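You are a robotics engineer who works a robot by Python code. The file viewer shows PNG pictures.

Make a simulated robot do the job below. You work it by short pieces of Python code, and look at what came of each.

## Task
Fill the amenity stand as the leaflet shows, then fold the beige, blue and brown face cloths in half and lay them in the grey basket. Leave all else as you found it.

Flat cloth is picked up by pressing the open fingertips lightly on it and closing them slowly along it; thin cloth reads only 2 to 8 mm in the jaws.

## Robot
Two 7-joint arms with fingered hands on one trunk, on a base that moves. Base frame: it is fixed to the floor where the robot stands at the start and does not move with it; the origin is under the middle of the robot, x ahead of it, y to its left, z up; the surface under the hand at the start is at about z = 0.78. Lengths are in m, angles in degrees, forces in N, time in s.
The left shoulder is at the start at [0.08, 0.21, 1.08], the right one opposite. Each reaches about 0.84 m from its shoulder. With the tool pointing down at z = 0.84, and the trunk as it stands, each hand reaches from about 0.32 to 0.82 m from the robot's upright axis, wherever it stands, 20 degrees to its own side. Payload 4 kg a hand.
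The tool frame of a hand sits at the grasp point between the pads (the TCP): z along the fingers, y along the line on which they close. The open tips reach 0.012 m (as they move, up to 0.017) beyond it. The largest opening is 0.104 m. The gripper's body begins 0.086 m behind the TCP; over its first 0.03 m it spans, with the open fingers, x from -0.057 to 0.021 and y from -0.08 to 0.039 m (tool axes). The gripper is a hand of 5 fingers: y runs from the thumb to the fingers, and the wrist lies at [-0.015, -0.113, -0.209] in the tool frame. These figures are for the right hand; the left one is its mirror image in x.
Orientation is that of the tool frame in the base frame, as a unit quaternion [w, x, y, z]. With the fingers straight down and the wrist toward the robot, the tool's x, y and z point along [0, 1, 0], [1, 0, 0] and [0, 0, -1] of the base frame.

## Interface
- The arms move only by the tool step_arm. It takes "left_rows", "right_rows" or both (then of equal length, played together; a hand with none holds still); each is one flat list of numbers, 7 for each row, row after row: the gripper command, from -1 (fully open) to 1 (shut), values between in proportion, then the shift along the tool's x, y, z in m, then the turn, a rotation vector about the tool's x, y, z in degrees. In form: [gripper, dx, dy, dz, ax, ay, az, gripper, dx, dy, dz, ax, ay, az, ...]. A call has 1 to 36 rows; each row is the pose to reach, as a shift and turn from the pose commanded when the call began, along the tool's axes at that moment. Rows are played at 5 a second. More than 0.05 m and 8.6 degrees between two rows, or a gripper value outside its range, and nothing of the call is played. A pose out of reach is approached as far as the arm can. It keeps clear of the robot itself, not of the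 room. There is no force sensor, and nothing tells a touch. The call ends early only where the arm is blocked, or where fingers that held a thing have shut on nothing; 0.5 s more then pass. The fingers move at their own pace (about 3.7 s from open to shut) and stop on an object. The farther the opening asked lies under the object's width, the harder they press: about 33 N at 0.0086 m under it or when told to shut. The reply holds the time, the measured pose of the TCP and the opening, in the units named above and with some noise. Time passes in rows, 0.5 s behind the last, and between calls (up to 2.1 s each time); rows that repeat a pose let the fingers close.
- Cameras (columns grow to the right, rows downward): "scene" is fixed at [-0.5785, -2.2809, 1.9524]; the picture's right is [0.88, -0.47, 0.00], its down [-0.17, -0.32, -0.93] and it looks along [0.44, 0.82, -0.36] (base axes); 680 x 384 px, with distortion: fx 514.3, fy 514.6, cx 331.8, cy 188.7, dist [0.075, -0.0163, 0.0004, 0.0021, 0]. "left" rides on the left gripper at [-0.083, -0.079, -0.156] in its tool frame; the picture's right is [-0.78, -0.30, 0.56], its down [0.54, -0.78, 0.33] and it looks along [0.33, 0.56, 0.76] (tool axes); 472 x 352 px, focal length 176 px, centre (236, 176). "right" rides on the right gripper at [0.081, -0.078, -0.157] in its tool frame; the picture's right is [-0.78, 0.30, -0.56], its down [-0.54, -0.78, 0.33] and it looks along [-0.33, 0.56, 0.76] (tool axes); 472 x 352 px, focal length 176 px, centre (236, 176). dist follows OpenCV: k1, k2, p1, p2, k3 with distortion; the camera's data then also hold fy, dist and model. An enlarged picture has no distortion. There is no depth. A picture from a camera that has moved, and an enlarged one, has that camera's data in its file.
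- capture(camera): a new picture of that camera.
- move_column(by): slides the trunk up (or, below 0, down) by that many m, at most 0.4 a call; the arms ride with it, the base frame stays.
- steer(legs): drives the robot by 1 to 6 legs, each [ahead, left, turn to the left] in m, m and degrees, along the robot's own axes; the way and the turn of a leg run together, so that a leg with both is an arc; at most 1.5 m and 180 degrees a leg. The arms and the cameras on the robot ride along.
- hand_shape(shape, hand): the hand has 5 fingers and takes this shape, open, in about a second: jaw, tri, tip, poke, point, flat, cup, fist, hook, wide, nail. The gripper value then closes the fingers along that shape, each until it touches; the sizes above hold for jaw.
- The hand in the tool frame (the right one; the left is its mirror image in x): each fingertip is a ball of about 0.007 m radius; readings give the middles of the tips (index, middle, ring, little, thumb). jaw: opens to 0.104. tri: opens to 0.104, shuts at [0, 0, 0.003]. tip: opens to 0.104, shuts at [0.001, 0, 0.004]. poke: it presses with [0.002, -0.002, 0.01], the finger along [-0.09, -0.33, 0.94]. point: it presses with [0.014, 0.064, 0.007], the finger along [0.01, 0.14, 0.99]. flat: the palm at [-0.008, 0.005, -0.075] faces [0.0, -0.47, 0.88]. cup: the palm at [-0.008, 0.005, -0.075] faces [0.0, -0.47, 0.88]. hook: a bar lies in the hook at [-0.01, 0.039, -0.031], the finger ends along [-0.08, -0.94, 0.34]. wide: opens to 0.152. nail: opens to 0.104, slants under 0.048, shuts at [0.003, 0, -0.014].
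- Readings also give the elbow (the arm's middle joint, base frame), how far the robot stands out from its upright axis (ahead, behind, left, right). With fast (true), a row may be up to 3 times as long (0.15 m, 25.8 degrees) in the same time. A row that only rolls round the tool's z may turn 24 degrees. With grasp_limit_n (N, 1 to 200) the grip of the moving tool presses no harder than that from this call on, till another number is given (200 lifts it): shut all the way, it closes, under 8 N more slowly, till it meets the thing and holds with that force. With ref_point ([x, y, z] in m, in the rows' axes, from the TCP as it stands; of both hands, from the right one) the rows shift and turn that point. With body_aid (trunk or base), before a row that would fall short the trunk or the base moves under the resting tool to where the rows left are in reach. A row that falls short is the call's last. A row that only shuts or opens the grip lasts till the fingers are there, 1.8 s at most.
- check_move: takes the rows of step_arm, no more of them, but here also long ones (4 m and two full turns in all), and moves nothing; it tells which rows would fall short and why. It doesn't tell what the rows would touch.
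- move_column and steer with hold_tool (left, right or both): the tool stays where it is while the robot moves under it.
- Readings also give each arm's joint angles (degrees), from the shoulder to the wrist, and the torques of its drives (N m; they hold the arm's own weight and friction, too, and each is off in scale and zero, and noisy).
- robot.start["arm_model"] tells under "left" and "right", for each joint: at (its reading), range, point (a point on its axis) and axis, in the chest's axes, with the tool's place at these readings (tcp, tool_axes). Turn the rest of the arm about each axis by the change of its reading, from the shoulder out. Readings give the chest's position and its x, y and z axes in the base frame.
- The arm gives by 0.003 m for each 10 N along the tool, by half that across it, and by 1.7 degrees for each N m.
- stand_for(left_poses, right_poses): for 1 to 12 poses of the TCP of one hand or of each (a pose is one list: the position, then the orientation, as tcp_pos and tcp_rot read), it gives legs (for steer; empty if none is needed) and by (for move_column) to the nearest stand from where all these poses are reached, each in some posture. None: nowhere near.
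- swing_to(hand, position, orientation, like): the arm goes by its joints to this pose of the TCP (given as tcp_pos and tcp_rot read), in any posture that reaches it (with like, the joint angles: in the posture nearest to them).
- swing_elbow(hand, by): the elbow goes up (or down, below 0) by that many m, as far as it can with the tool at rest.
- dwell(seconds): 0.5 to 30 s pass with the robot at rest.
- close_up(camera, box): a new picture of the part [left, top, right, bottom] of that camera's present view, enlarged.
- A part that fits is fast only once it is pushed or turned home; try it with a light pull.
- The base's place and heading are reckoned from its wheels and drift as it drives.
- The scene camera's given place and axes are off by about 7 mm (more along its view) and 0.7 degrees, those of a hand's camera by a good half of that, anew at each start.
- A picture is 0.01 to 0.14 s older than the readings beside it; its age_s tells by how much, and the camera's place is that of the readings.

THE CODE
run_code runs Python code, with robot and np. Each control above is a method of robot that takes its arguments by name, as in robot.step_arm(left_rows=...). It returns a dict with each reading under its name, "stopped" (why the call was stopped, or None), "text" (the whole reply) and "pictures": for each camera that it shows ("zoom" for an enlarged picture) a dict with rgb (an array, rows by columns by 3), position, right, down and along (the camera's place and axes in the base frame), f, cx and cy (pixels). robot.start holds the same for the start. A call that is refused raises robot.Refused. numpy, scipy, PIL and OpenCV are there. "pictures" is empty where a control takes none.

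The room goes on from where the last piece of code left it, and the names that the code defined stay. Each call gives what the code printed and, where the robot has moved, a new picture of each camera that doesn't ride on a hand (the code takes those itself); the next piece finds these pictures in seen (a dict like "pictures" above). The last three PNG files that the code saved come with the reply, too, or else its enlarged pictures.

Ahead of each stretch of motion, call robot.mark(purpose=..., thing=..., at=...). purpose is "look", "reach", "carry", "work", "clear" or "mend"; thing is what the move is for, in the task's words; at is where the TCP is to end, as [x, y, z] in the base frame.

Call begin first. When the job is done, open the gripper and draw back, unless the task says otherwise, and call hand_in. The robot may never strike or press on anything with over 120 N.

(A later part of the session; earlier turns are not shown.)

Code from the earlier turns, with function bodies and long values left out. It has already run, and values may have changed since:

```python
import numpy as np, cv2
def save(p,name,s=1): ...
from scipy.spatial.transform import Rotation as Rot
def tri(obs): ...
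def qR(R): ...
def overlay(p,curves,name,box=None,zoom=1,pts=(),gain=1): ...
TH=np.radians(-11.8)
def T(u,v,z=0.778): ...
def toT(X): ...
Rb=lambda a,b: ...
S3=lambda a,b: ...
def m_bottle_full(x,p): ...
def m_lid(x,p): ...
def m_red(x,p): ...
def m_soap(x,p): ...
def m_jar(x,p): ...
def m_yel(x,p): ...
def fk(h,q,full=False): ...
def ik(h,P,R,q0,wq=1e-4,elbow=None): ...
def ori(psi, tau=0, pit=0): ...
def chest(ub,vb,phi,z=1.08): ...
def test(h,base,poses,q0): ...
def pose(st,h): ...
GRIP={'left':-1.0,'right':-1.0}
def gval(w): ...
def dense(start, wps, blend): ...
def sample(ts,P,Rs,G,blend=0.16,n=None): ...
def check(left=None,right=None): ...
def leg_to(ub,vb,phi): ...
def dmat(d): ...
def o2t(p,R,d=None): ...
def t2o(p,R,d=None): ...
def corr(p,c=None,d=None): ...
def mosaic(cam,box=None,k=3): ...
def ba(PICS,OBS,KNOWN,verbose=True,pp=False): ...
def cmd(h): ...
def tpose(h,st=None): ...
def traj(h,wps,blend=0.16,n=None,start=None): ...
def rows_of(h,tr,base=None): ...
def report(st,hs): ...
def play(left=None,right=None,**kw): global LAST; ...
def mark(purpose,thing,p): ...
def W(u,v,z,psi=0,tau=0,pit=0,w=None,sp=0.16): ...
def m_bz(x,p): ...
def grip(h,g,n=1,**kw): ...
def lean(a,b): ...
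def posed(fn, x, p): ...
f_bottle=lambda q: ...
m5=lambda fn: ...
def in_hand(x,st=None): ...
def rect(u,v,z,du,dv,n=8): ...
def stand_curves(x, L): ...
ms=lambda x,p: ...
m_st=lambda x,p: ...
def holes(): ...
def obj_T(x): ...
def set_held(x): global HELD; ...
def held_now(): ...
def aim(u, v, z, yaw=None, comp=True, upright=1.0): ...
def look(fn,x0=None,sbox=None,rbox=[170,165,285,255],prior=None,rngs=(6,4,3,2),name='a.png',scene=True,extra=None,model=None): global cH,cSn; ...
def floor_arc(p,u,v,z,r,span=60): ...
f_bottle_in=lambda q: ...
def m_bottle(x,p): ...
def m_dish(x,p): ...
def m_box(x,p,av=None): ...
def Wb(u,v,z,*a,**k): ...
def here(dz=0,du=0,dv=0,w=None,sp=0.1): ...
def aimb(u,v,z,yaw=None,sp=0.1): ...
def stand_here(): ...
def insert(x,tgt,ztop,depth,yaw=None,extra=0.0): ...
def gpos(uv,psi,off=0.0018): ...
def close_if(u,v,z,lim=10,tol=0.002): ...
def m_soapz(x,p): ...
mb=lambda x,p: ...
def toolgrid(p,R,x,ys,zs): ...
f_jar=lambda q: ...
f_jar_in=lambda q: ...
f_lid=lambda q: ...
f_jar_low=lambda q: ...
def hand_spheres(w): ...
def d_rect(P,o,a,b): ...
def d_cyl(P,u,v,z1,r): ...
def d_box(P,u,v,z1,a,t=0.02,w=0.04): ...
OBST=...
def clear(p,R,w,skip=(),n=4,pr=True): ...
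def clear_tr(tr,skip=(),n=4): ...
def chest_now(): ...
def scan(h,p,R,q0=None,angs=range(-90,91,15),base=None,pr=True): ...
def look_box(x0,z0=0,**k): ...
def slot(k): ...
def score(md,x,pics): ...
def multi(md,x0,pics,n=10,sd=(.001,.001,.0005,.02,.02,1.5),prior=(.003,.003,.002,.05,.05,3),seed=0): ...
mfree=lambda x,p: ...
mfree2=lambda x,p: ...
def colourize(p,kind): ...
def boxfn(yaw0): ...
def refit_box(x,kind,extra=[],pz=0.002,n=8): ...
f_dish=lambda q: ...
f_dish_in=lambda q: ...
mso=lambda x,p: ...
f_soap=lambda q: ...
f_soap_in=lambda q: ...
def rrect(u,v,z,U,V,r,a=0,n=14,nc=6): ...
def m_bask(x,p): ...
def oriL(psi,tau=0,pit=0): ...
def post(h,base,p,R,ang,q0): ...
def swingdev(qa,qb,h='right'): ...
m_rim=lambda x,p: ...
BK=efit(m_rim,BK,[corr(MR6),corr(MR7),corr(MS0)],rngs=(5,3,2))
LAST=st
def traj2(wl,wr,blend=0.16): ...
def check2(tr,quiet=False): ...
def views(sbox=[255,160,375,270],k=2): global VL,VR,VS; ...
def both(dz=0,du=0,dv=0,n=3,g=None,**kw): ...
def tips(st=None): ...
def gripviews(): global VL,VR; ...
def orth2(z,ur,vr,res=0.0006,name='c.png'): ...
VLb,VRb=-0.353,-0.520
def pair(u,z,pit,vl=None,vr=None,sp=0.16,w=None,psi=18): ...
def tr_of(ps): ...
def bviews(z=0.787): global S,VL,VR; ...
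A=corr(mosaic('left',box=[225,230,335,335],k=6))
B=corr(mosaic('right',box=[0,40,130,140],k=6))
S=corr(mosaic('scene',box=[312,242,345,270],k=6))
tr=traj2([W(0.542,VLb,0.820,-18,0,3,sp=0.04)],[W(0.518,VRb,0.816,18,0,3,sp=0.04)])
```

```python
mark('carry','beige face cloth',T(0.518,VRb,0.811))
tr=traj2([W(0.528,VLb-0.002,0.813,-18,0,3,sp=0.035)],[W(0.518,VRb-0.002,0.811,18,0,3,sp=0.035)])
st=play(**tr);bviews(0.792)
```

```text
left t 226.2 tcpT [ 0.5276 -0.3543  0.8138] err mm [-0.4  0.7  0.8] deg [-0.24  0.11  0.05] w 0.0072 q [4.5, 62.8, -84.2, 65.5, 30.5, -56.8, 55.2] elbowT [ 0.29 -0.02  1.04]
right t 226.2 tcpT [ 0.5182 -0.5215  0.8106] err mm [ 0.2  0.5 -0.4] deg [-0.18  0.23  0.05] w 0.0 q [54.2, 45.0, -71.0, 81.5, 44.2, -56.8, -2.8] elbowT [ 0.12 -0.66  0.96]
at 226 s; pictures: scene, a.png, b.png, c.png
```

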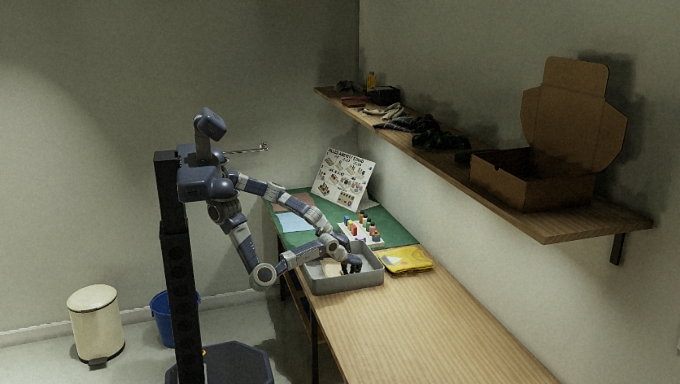

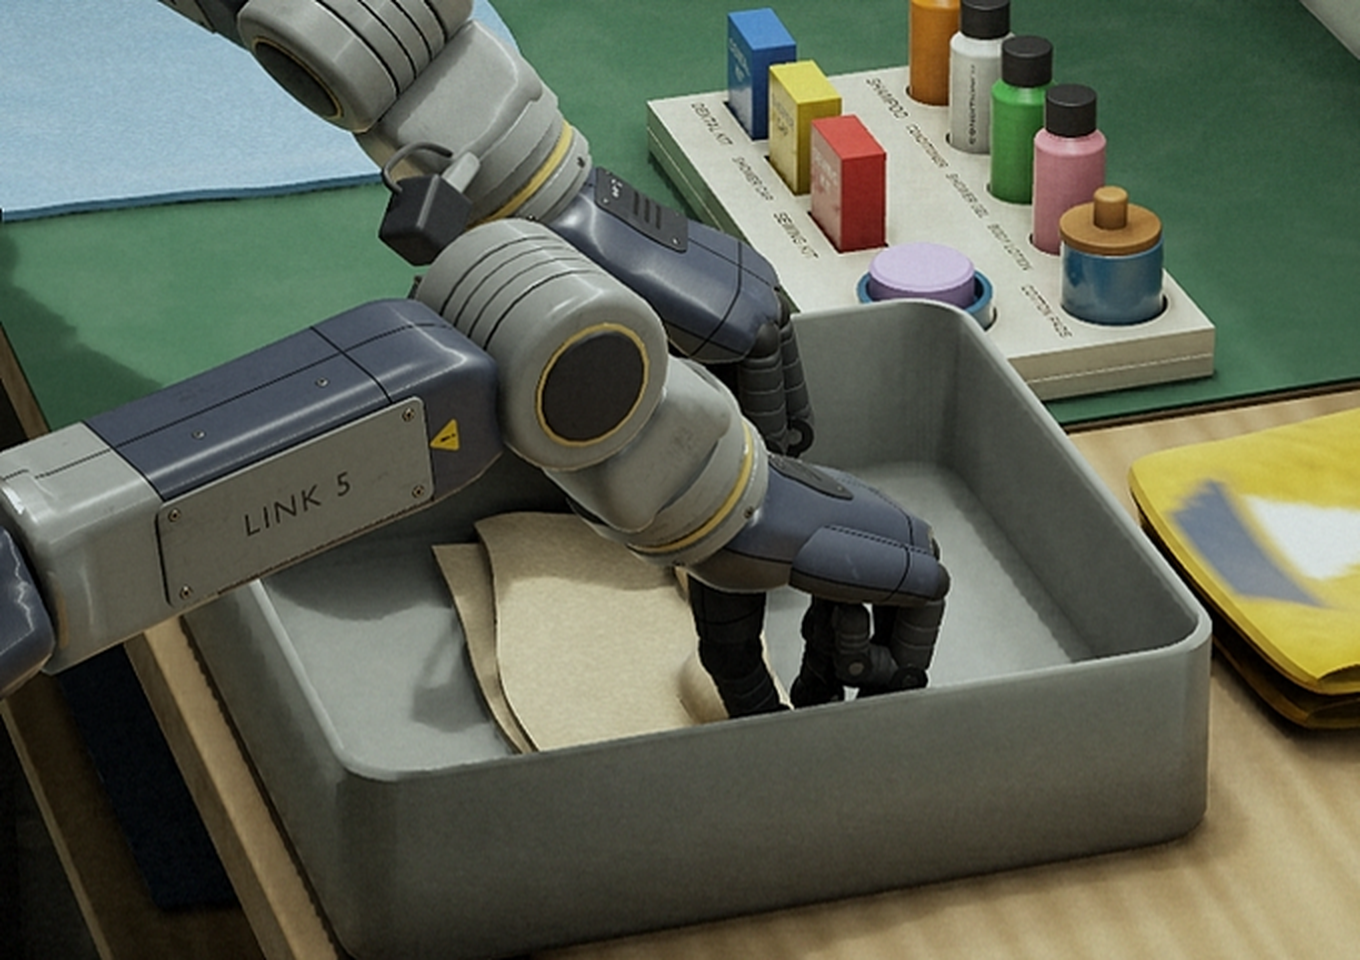

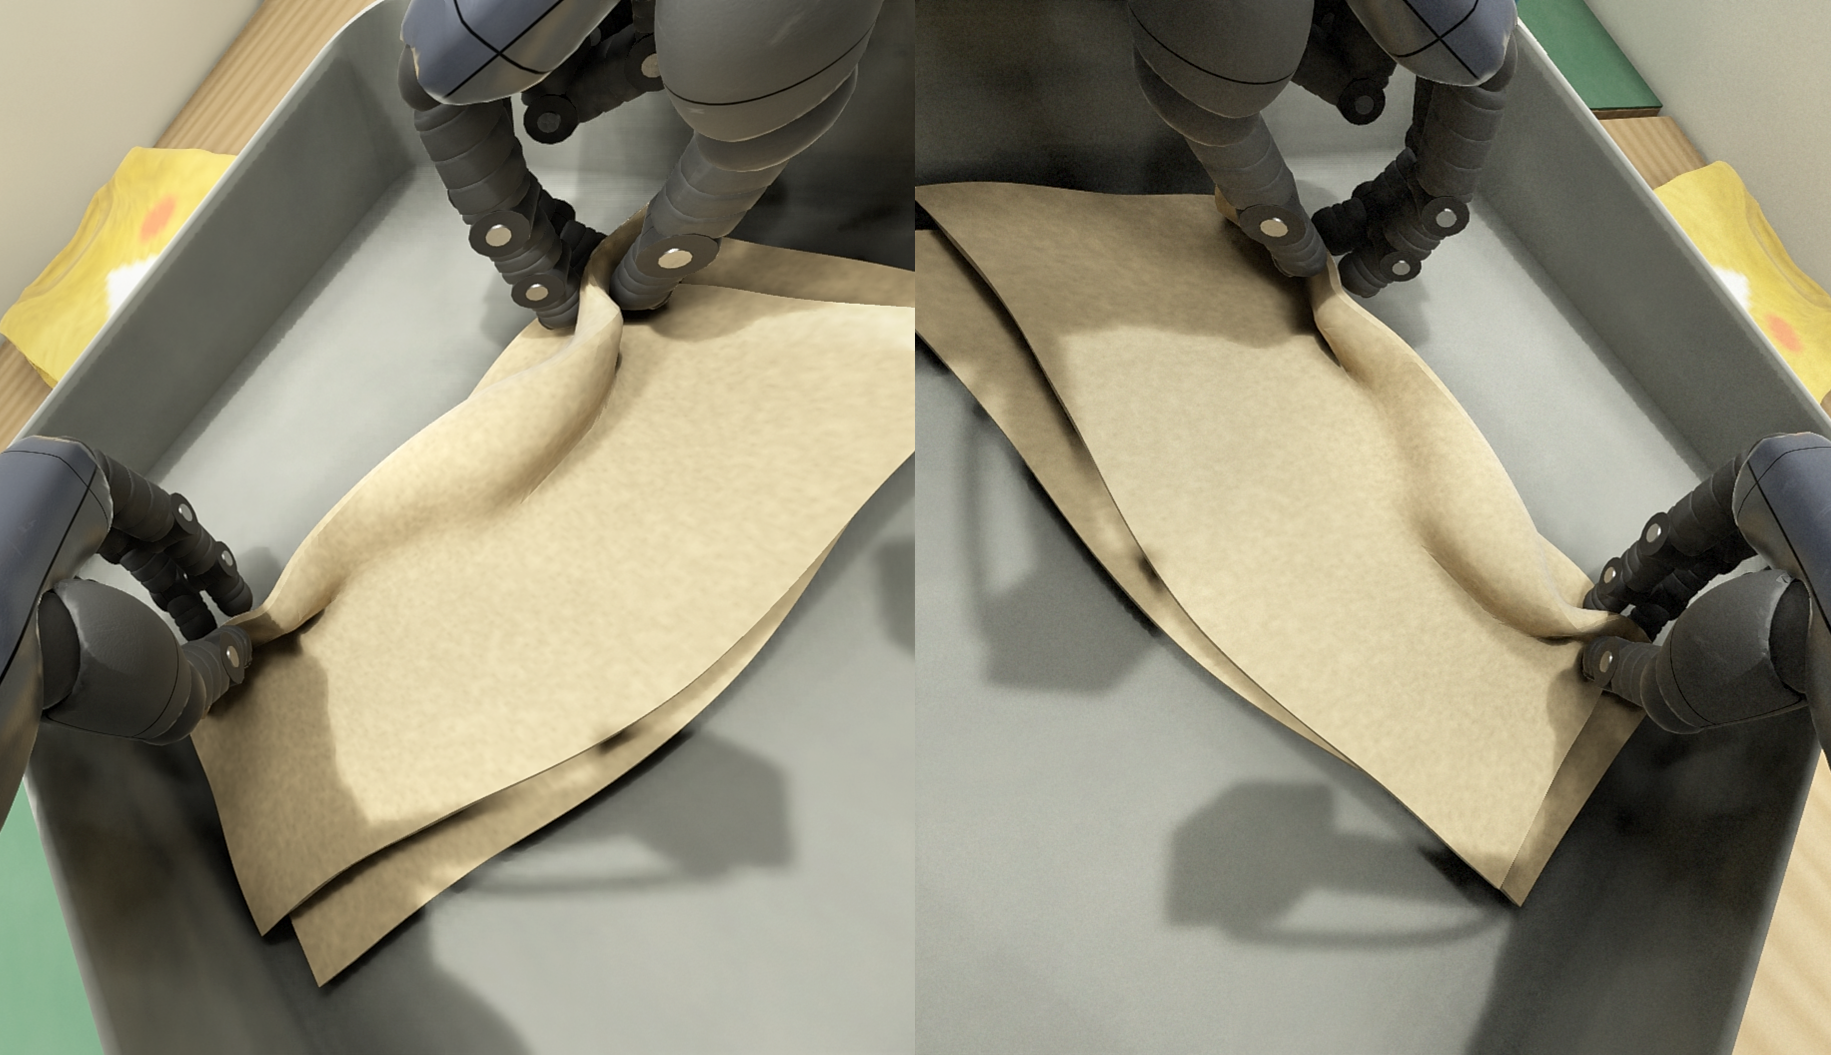

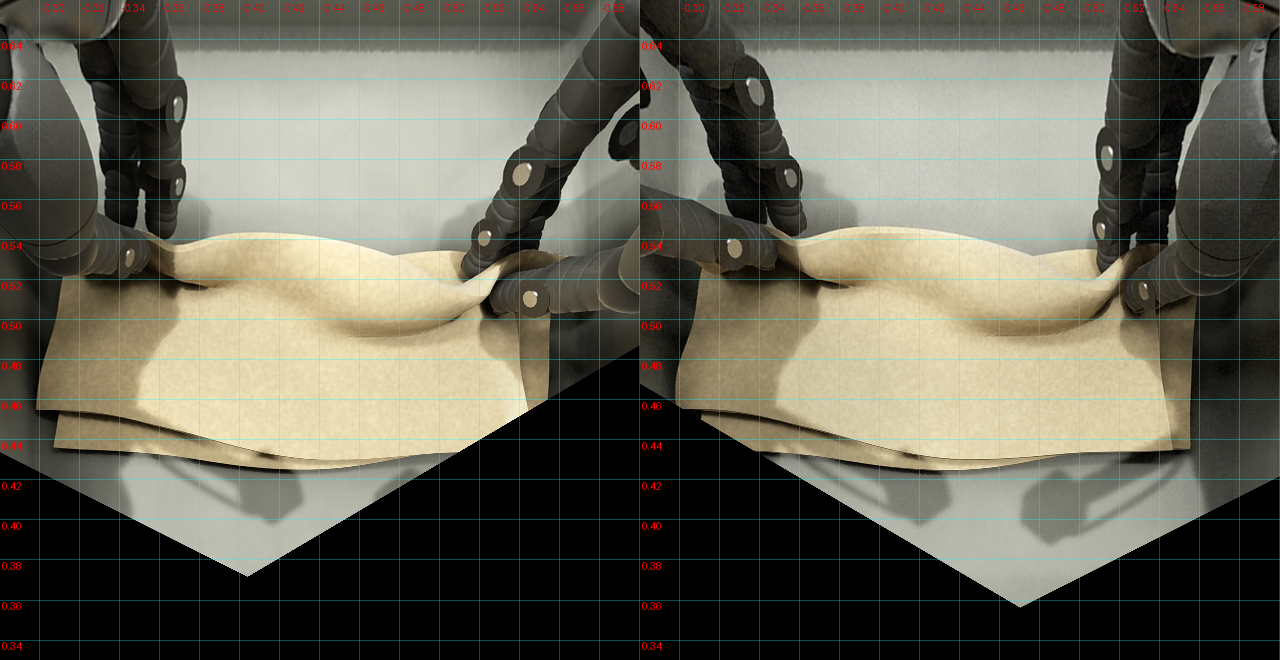

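```python
mark('clear','beige face cloth',T(0.540,VRb,0.809))
tr=traj2([W(0.551,VLb-0.002,0.809,-18,0,3,sp=0.04)],[W(0.523,VRb-0.002,0.809,18,0,3,sp=0.04)])
n=8
for h,u0,v0,ps in(('left',0.551,VLb-0.002,-18),('right',0.523,VRb-0.002,18)):
    for i in range(1,n+1):
        s=np.clip((i-1)/(n-1),0,1)
        tr[h].append((T(u0+0.018*s,v0+0.005*s*np.sign(ps),0.809),ori(ps,0,3),gval(0.04)))
st=play(**tr);tips();bviews(0.792)
```

```text
left t 230.2 tcpT [ 0.5686 -0.3598  0.8096] err mm [-0.4  0.2  0.6] deg [-0.09  0.06  0.05] w 0.0383 q [-1.1, 64.9, -81.0, 52.4, 35.4, -51.0, 48.3] elbowT [ 0.29 -0.05  1.05]
right t 230.2 tcpT [ 0.5413 -0.5167  0.8085] err mm [ 0.3  0.3 -0.5] deg [-0.18  0.23  0.05] w 0.0414 q [49.4, 48.1, -70.2, 75.8, 46.1, -54.3, -2.2] elbowT [ 0.14 -0.66  0.97]
left [[0.5917, -0.3765, 0.8069], [0.5971, -0.3595, 0.8079], [0.5429, -0.3508, 0.805]] [-1.77, 13.79, 4.88, 2.9, -0.39, 0.58, 0.22]
right [[0.5646, -0.5004, 0.8066], [0.5708, -0.5167, 0.8063], [0.5139, -0.5256, 0.8038]] [-0.59, 11.98, 3.9, 3.8, 0.0, 1.33, -0.08]
at 230 s; pictures: scene, a.png, b.png, c.png
```

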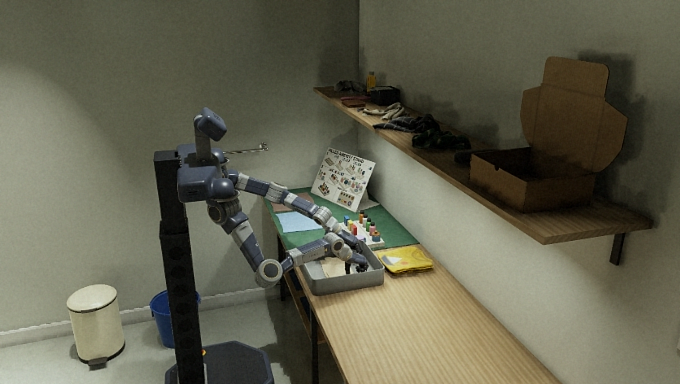

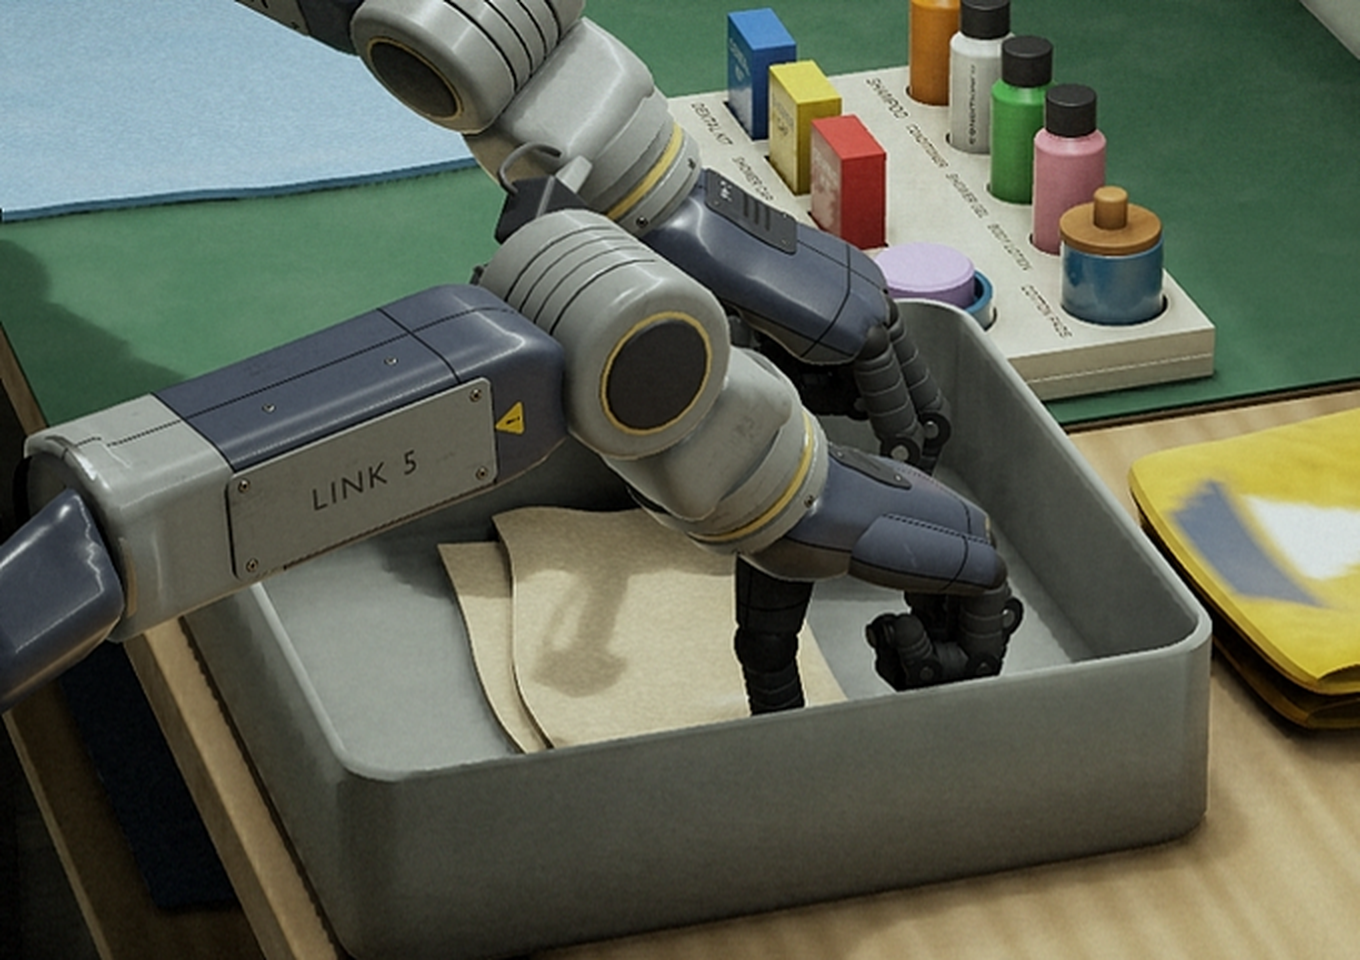

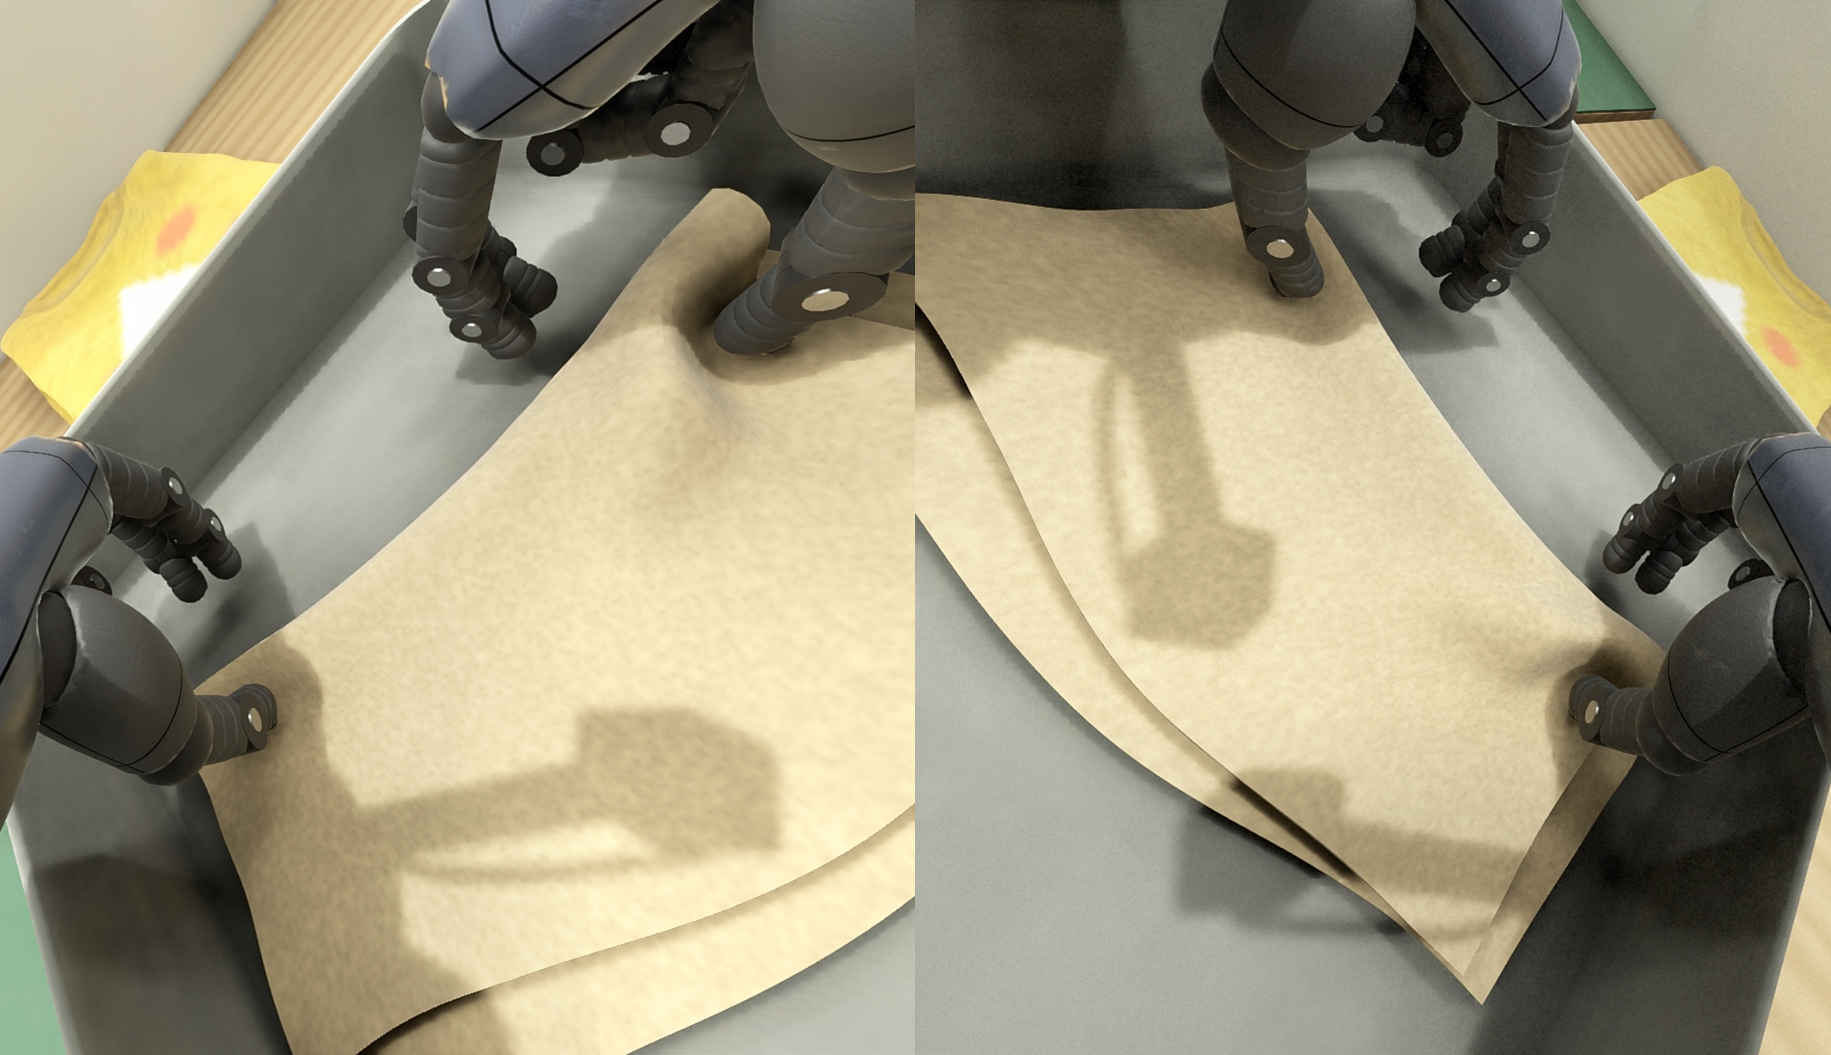

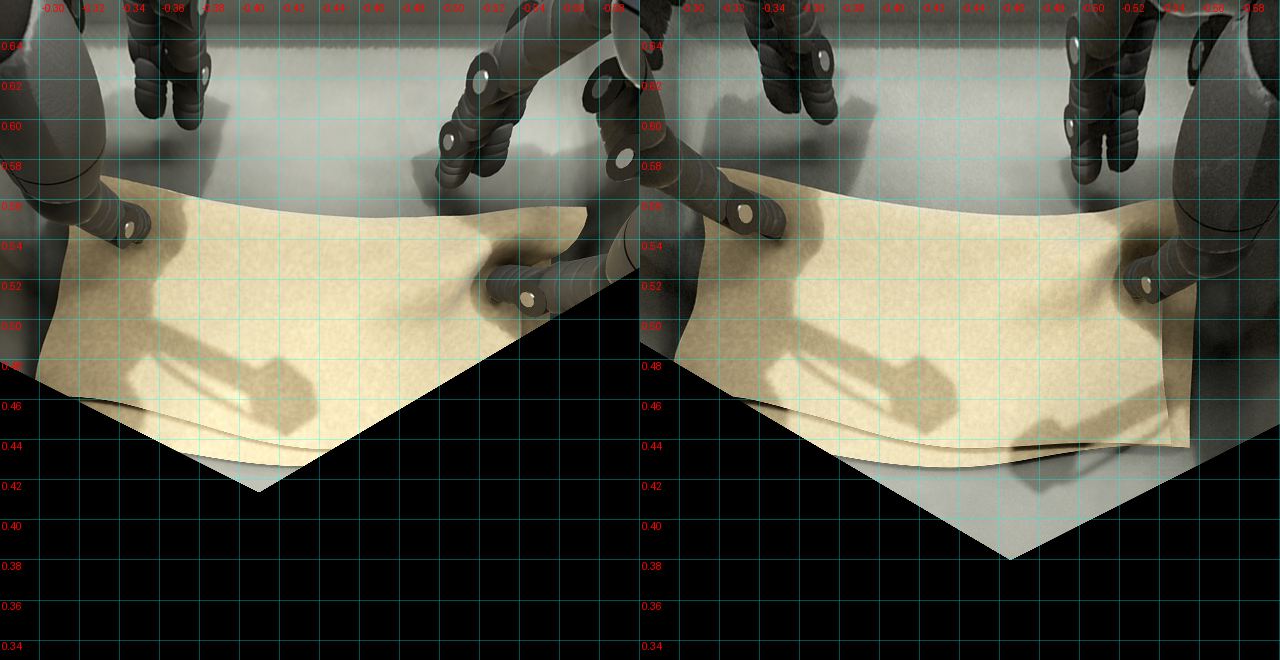

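```python
def base_T(st=None):
    x,y,hd=(st or LAST)['robot x, y, heading'];p,R=o2t(np.array([x,y,0.]),Rot.from_euler('z',hd,degrees=True).as_matrix())
    q=toT(p);return q[0],q[1],np.degrees(np.arctan2(R[1,0],R[0,0])-TH)
print(base_T())
def virt(wp,b):
    # where a waypoint would lie if the base, now at base_T(), stood at b
    u0,v0,f0=base_T();Rz=Rot.from_euler('z',f0-b[2],degrees=True).as_matrix()
    return (T(u0,v0,0)+Rz@(wp[0]-T(b[0],b[1],0)),Rz@wp[1],wp[2],wp[3])
def vcheck(ps,b):
    rows={h:rows_of(h,[(virt(p[i],b)[0],virt(p[i],b)[1],GRIP[h]) for p in ps]) for i,h in enumerate(('left','right'))}
    r=robot.check_move(left_rows=rows['left'],right_rows=rows['right']);return [l for l in r['text'].split('\n') if 'fingertips' not in l]
for b in [(-0.064,-0.14,0),(-0.02,-0.15,0),(0.0,-0.15,0),(-0.03,-0.13,0)]:
    ps=[pair(0.52,0.95,3),pair(0.48,0.95,3,-0.05,-0.217),pair(0.47,0.90,3,0.2445,0.0775),pair(0.47,0.794,0,0.2445,0.0775),pair(0.495,0.794,0,0.2445,0.0775),pair(0.48,1.02,6,0.2,0.033),pair(0.45,1.02,6,-0.05,-0.217),pair(0.43,1.02,6),pair(0.42,0.9,3),pair(0.575,0.81,3)]
    print(b,vcheck(ps,b))
```

```text
(np.float64(-0.06477506108618966), np.float64(-0.2765532859775215), np.float64(-0.509700301600099))
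(-0.064, -0.14, 0) ['every row is in reach']
(-0.02, -0.15, 0) ['every row is in reach']
(0.0, -0.15, 0) ['every row is in reach']
(-0.03, -0.13, 0) ['every row is in reach']
at 230 s; pictures: scene
```

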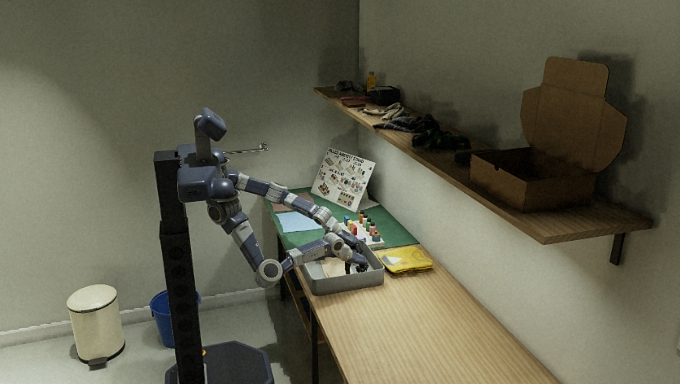

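```python
b=chest(-0.02,-0.15,0,1.18)
for nm,pr_ in [('blue',pair(0.495,0.794,0,0.2445,0.0775)),('blue up',pair(0.48,1.02,6,0.2,0.033)),('basket',pair(0.575,0.815,3)),('basket top',pair(0.43,1.02,6))]:
    for i,h in enumerate(('left','right')):
        print(nm,h);scan(h,pr_[i][0],pr_[i][1],angs=[30,50,70] if h=='left' else [-30,-50,-70],base=b)
```

```text
blue left
30 [ 67.  36. -51.  77.  49. -70. -37.] elbow [0.11 0.22 0.93] miss 0.000 0.000
50 [ 75.  47. -73.  77.  62. -60. -29.] elbow [0.09 0.27 0.97] miss 0.000 0.000
70 [ 78.  59. -90.  77.  74. -48. -23.] elbow [0.09 0.32 1.03] miss 0.000 0.000
blue right
-30 [-36.  53. -36.  43.   1. -63.  48.] elbow [ 0.25 -0.24  0.99] miss 0.000 0.000
-50 [-30.  58. -58.  43.  16. -62.  57.] elbow [ 0.28 -0.25  1.01] miss 0.000 0.000
-70 [-27.  65. -78.  43.  31. -59.  64.] elbow [ 0.31 -0.26  1.05] miss 0.000 0.000
blue up left
30 [ 61.  54. -38.  99.  58. -94. -13.] elbow [0.16 0.27 0.99] miss 0.000 0.000
50 [ 73.  65. -57.  99.  71. -81.  -6.] elbow [0.12 0.32 1.04] miss 0.000 0.000
70 [ 80.  79. -73.  99.  83. -66.  -3.] elbow [0.09 0.35 1.12] miss 0.000 0.000
blue up right
-30 [-29.  63. -34.  75.   5. -95.  40.] elbow [ 0.29 -0.25  1.03] miss 0.000 0.000
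-50 [-19.  71. -54.  74.  22. -92.  52.] elbow [ 0.33 -0.28  1.07] miss 0.000 0.000
-70 [-13.  82. -71.  74.  38. -86.  62.] elbow [ 0.35 -0.31  1.13] miss 0.000 0.000
basket left
30 [-32.  59. -34.  33.   4. -55.  40.] elbow [ 0.27 -0.07  1.01] miss 0.000 0.000
50 [-28.  63. -55.  33.  19. -53.  47.] elbow [ 0.3  -0.05  1.04] miss 0.000 0.000
70 [-25.  68. -75.  33.  35. -51.  53.] elbow [ 0.32 -0.04  1.07] miss 0.000 0.000
basket right
-30 [ 51.  44. -43.  65.  49. -65. -33.] elbow [ 0.17 -0.52  0.95] miss 0.000 0.000
-50 [ 59.  53. -66.  65.  63. -56. -26.] elbow [ 0.16 -0.57  0.99] miss 0.000 0.000
-70 [ 62.  63. -84.  65.  76. -46. -21.] elbow [ 0.16 -0.61  1.04] miss 0.000 0.000
basket top left
30 [ -34.   61.  -35.   79.    2. -101.   45.] elbow [ 0.28 -0.07  1.02] miss 0.000 0.000
50 [-24.  70. -54.  79.  19. -98.  57.] elbow [ 0.32 -0.04  1.07] miss 0.000 0.000
70 [-18.  81. -71.  79.  36. -93.  69.] elbow [ 0.34 -0.01  1.13] miss 0.000 0.000
basket top right
-30 [ 71.  52. -39. 106.  63. -98. -14.] elbow [ 0.12 -0.58  0.98] miss 0.000 0.000
-50 [ 84.  64. -58. 106.  76. -83.  -9.] elbow [ 0.07 -0.63  1.04] miss 0.000 0.000
-70 [ 91.  78. -73. 106.  87. -67.  -6.] elbow [ 0.04 -0.65  1.11] miss 0.000 0.000
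at 230 s; pictures: none, as the robot has not moved
```

```python
mark('clear','beige face cloth',T(0.49,-0.50,0.925))
tr=traj2([W(0.566,-0.360,0.85,-18,0,3,w=0.045,sp=0.12),W(0.49,-0.335,0.925,-18,0,2,w=0.06)],[W(0.543,-0.517,0.85,18,0,3,w=0.045,sp=0.12),W(0.49,-0.502,0.925,18,0,2,w=0.06)])
st=play(**tr);bviews(0.792)
```

```text
left t 232.5 tcpT [ 0.4898 -0.3343  0.9257] err mm [-0.2  0.7  0.7] deg [-0.05 -0.13  0.05] w 0.0592 q [11.0, 72.1, -79.5, 84.1, 39.4, -74.3, 55.0] elbowT [0.3  0.01 1.08]
right t 232.5 tcpT [ 0.4898 -0.5013  0.9245] err mm [-0.2  0.7 -0.5] deg [-0.29  0.36  0.05] w 0.0581 q [53.6, 55.5, -66.5, 96.7, 48.8, -74.1, 9.4] elbowT [ 0.14 -0.69  1.  ]
at 232 s; pictures: scene, a.png, b.png, c.png
```

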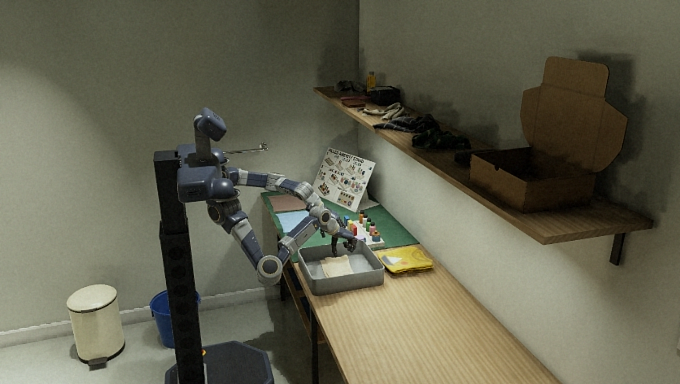

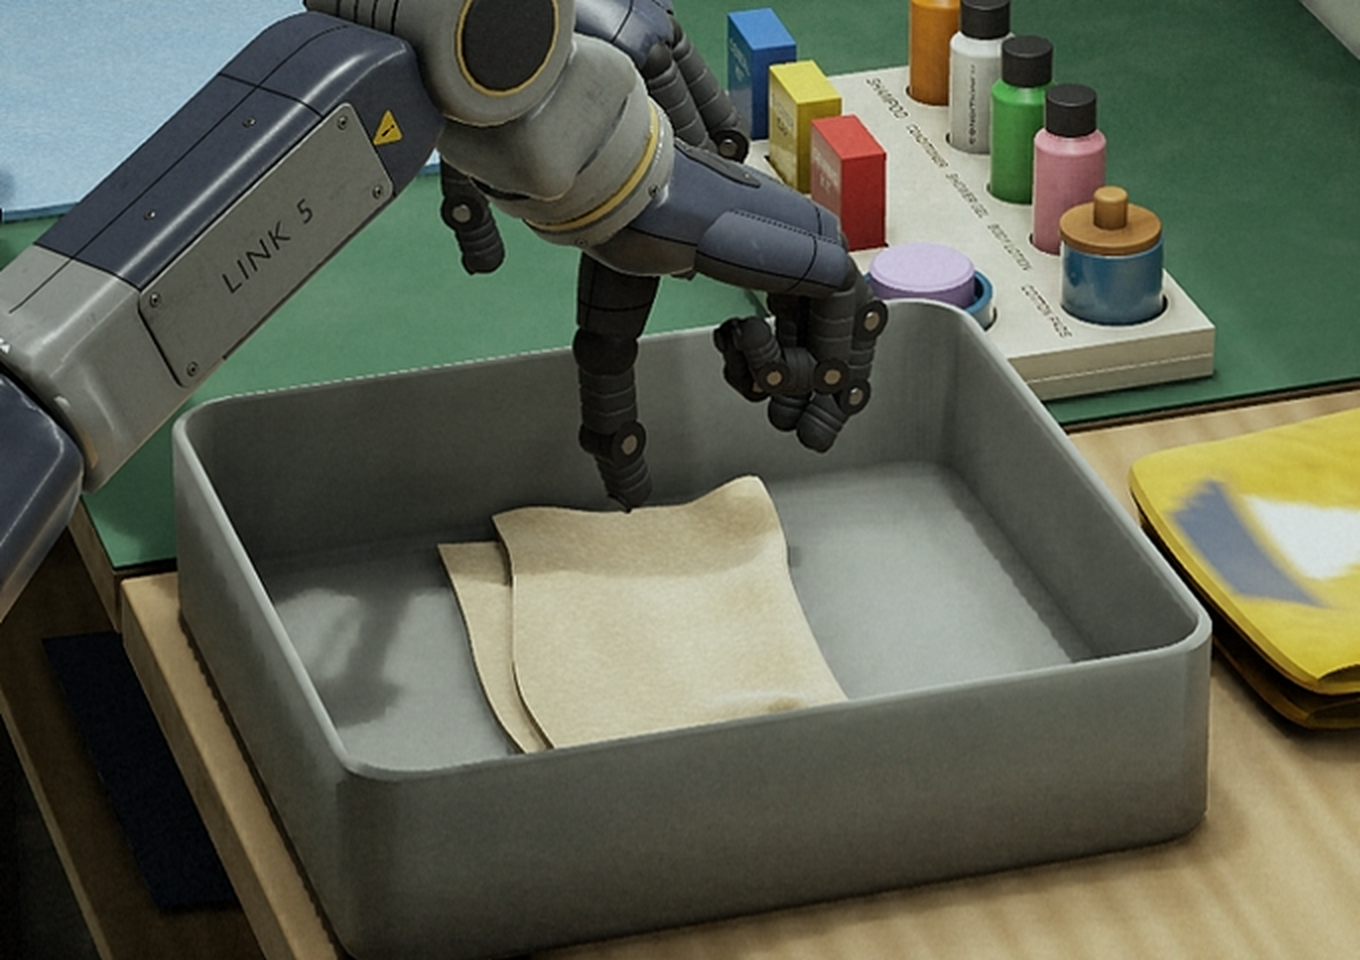

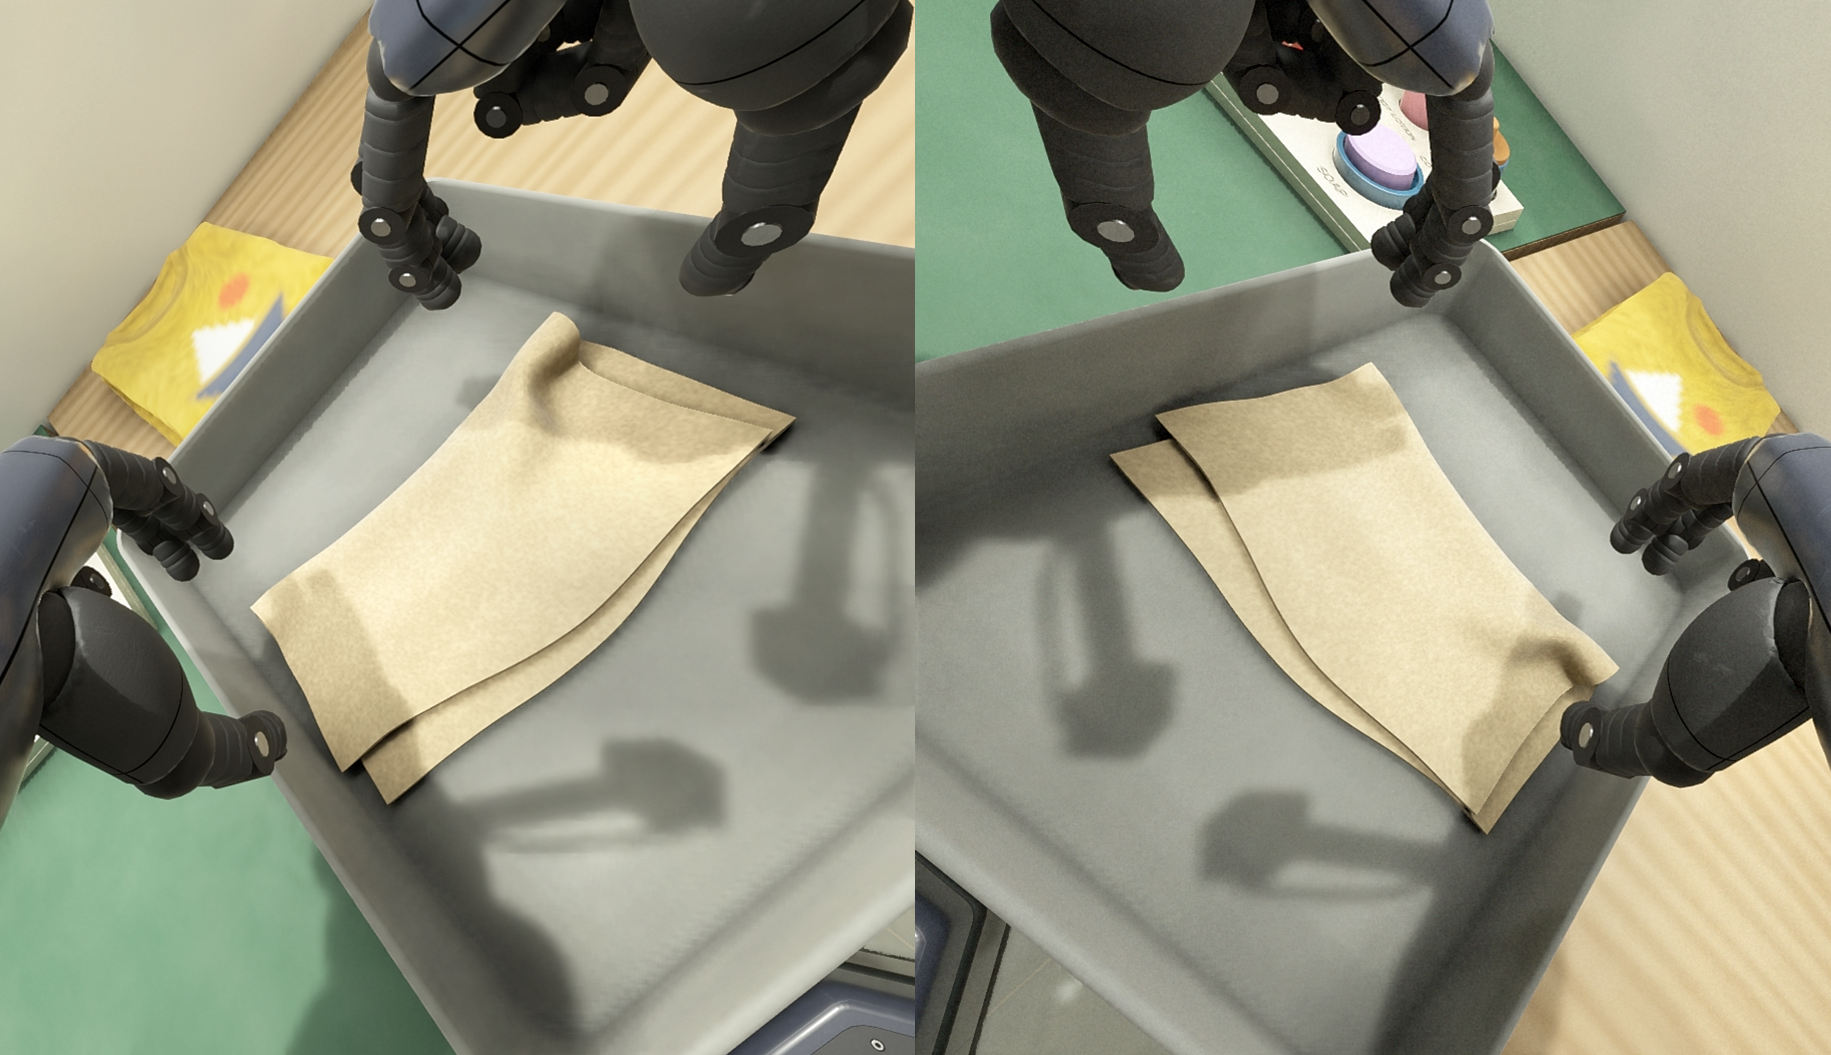

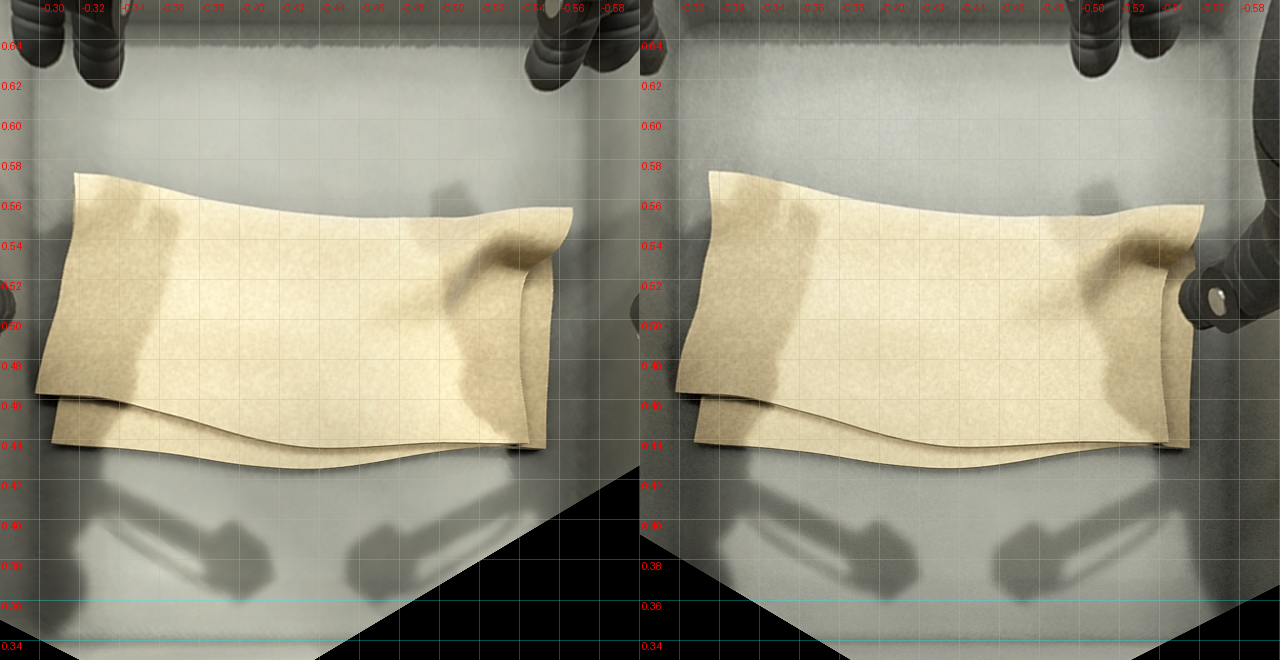

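```python
A=corr(mosaic('left',box=[235,190,335,280],k=6));B=corr(mosaic('right',box=[50,100,170,190],k=6))
save(A,'a.png',1.5);save(B,'b.png',1.5)
for a,b in [((388,804),(1110,455)),((342,771),(1156,414)),((795,418),(1487,833)),((770,431),(1479,818))]:
    X,e=tri([(VL,a[0]+500,a[1]),(VR,b[0]-916,b[1])]);print(toT(X).round(4),np.round(e,4))
print(LAST['left_fingertips'],LAST['right_fingertips'],BK)
```

```text
[ 0.4394 -0.3051  0.7883] [0.0001 0.0001]
[ 0.4632 -0.299   0.7956] [0.0002 0.0002]
[ 0.437  -0.5557  0.7868] [0.0001 0.0001]
[ 0.4404 -0.5489  0.7825] [0.0002 0.0002]
[[-0.0087, 0.0362, 0.0039], [0.0094, 0.0362, 0.0031], [0.025, -0.0063, -0.0559], [0.0354, -0.0079, -0.0616], [-0.0004, -0.0363, 0.0032]] [[0.0094, 0.0371, 0.0036], [-0.0084, 0.0369, 0.0043], [-0.0251, -0.0074, -0.0558], [-0.0367, -0.0087, -0.0623], [0.0001, -0.0375, 0.0033]] [ 0.4956 -0.4365  0.8591  0.3191  0.2895  0.0252 -0.0504]
at 232 s; pictures: a.png, b.png
```

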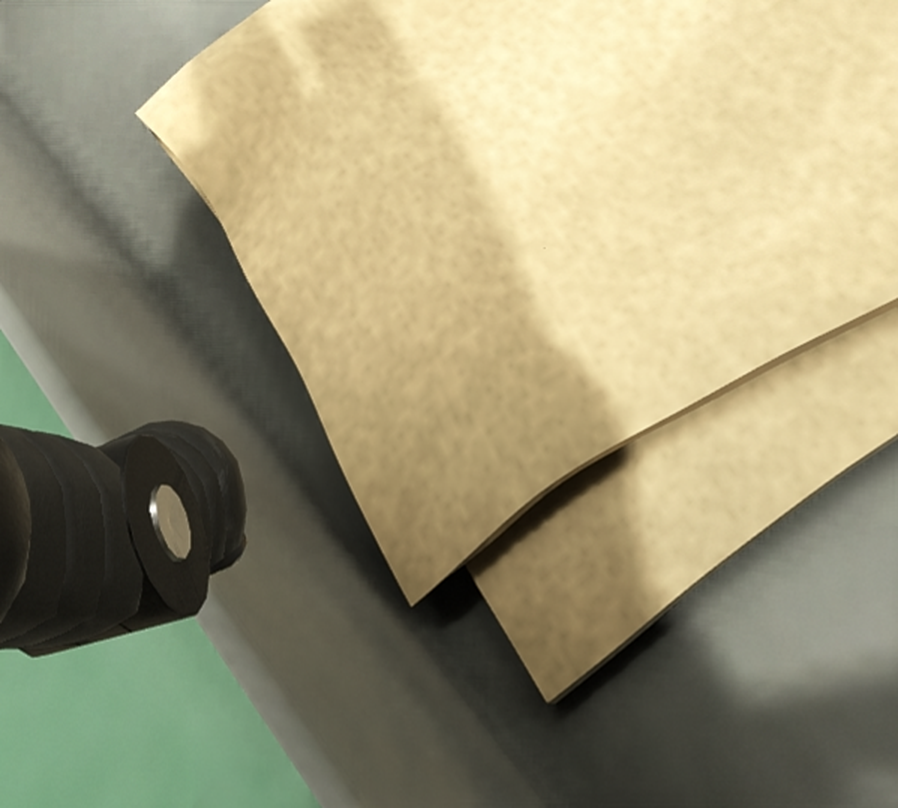

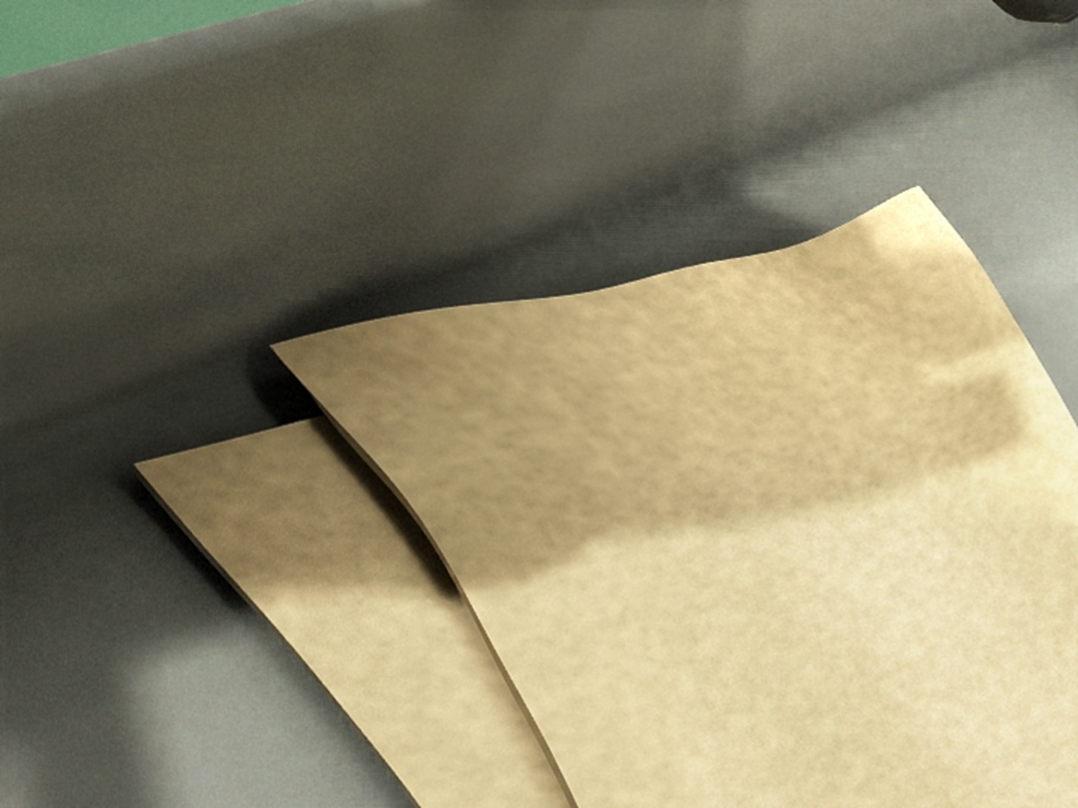

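```python
print(list(OBST));
def thumbW(u,v,z,psi,pit,sp=0.05,off=np.array([-0.0004,-0.0363,0.0032])):
    R=ori(psi,0,pit);return (T(u,v,z)-R@off,R,None,sp)
for v in(-0.33,-0.338,-0.345):
    w=thumbW(0.478,v,0.799,-18,10);q=toT(w[0]);print(q.round(4));clear(T(q[0],2*-0.4365-q[1],q[2]),ori(18,0,10),0.06)
```

```text
['wallL', 'wallB', 'leaflet', 'rail', 'stand', 'mat', 'jar', 'basket', 'red', 'yel', 'blue', 'dish', 'b1', 'b2', 'b3', 'b4']
[ 0.5116 -0.3405  0.8085]
[(-13.0, 'basket', 'thumb1'), (9.0, 'mat', 'thumb0'), (262.0, 'stand', 'index0'), (294.5, 'dish', 'index0')]
[ 0.5116 -0.3485  0.8085]
[(-13.0, 'basket', 'thumb1'), (9.0, 'mat', 'thumb0'), (254.4, 'stand', 'index0'), (287.1, 'dish', 'index0')]
[ 0.5116 -0.3555  0.8085]
[(-13.0, 'basket', 'thumb1'), (9.0, 'mat', 'thumb0'), (247.7, 'stand', 'index0'), (280.7, 'dish', 'index0')]
at 232 s; pictures: none, as the robot has not moved
```

```python
def sd_basket(P):
    d=np.abs(P[:,:2]-BK[:2])-(BK[3:5]/2-BK[5]);s=np.linalg.norm(np.maximum(d,0),axis=1)+np.minimum(d.max(1),0)-BK[5]
    w=np.abs(s+0.00225)-0.00225;h=P[:,2]-BK[2]
    return np.where(h>0,np.hypot(np.maximum(w,0),h),w)
OBST['basket']=sd_basket
for v in(-0.33,-0.338,-0.345):
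    w=thumbW(0.478,v,0.799,-18,10);q=toT(w[0]);print(q.round(4));clear(T(q[0],2*-0.4365-q[1],q[2]),ori(18,0,10),0.06)
```

```text
[ 0.5116 -0.3405  0.8085]
[(-5.5, 'basket', 'little0'), (9.0, 'mat', 'thumb0'), (262.0, 'stand', 'index0'), (294.5, 'dish', 'index0')]
[ 0.5116 -0.3485  0.8085]
[(2.5, 'basket', 'little0'), (9.0, 'mat', 'thumb0'), (254.4, 'stand', 'index0'), (287.1, 'dish', 'index0')]
[ 0.5116 -0.3555  0.8085]
[(9.0, 'mat', 'thumb0'), (9.5, 'basket', 'little0'), (247.7, 'stand', 'index0'), (280.7, 'dish', 'index0')]
at 232 s; pictures: none, as the robot has not moved
```

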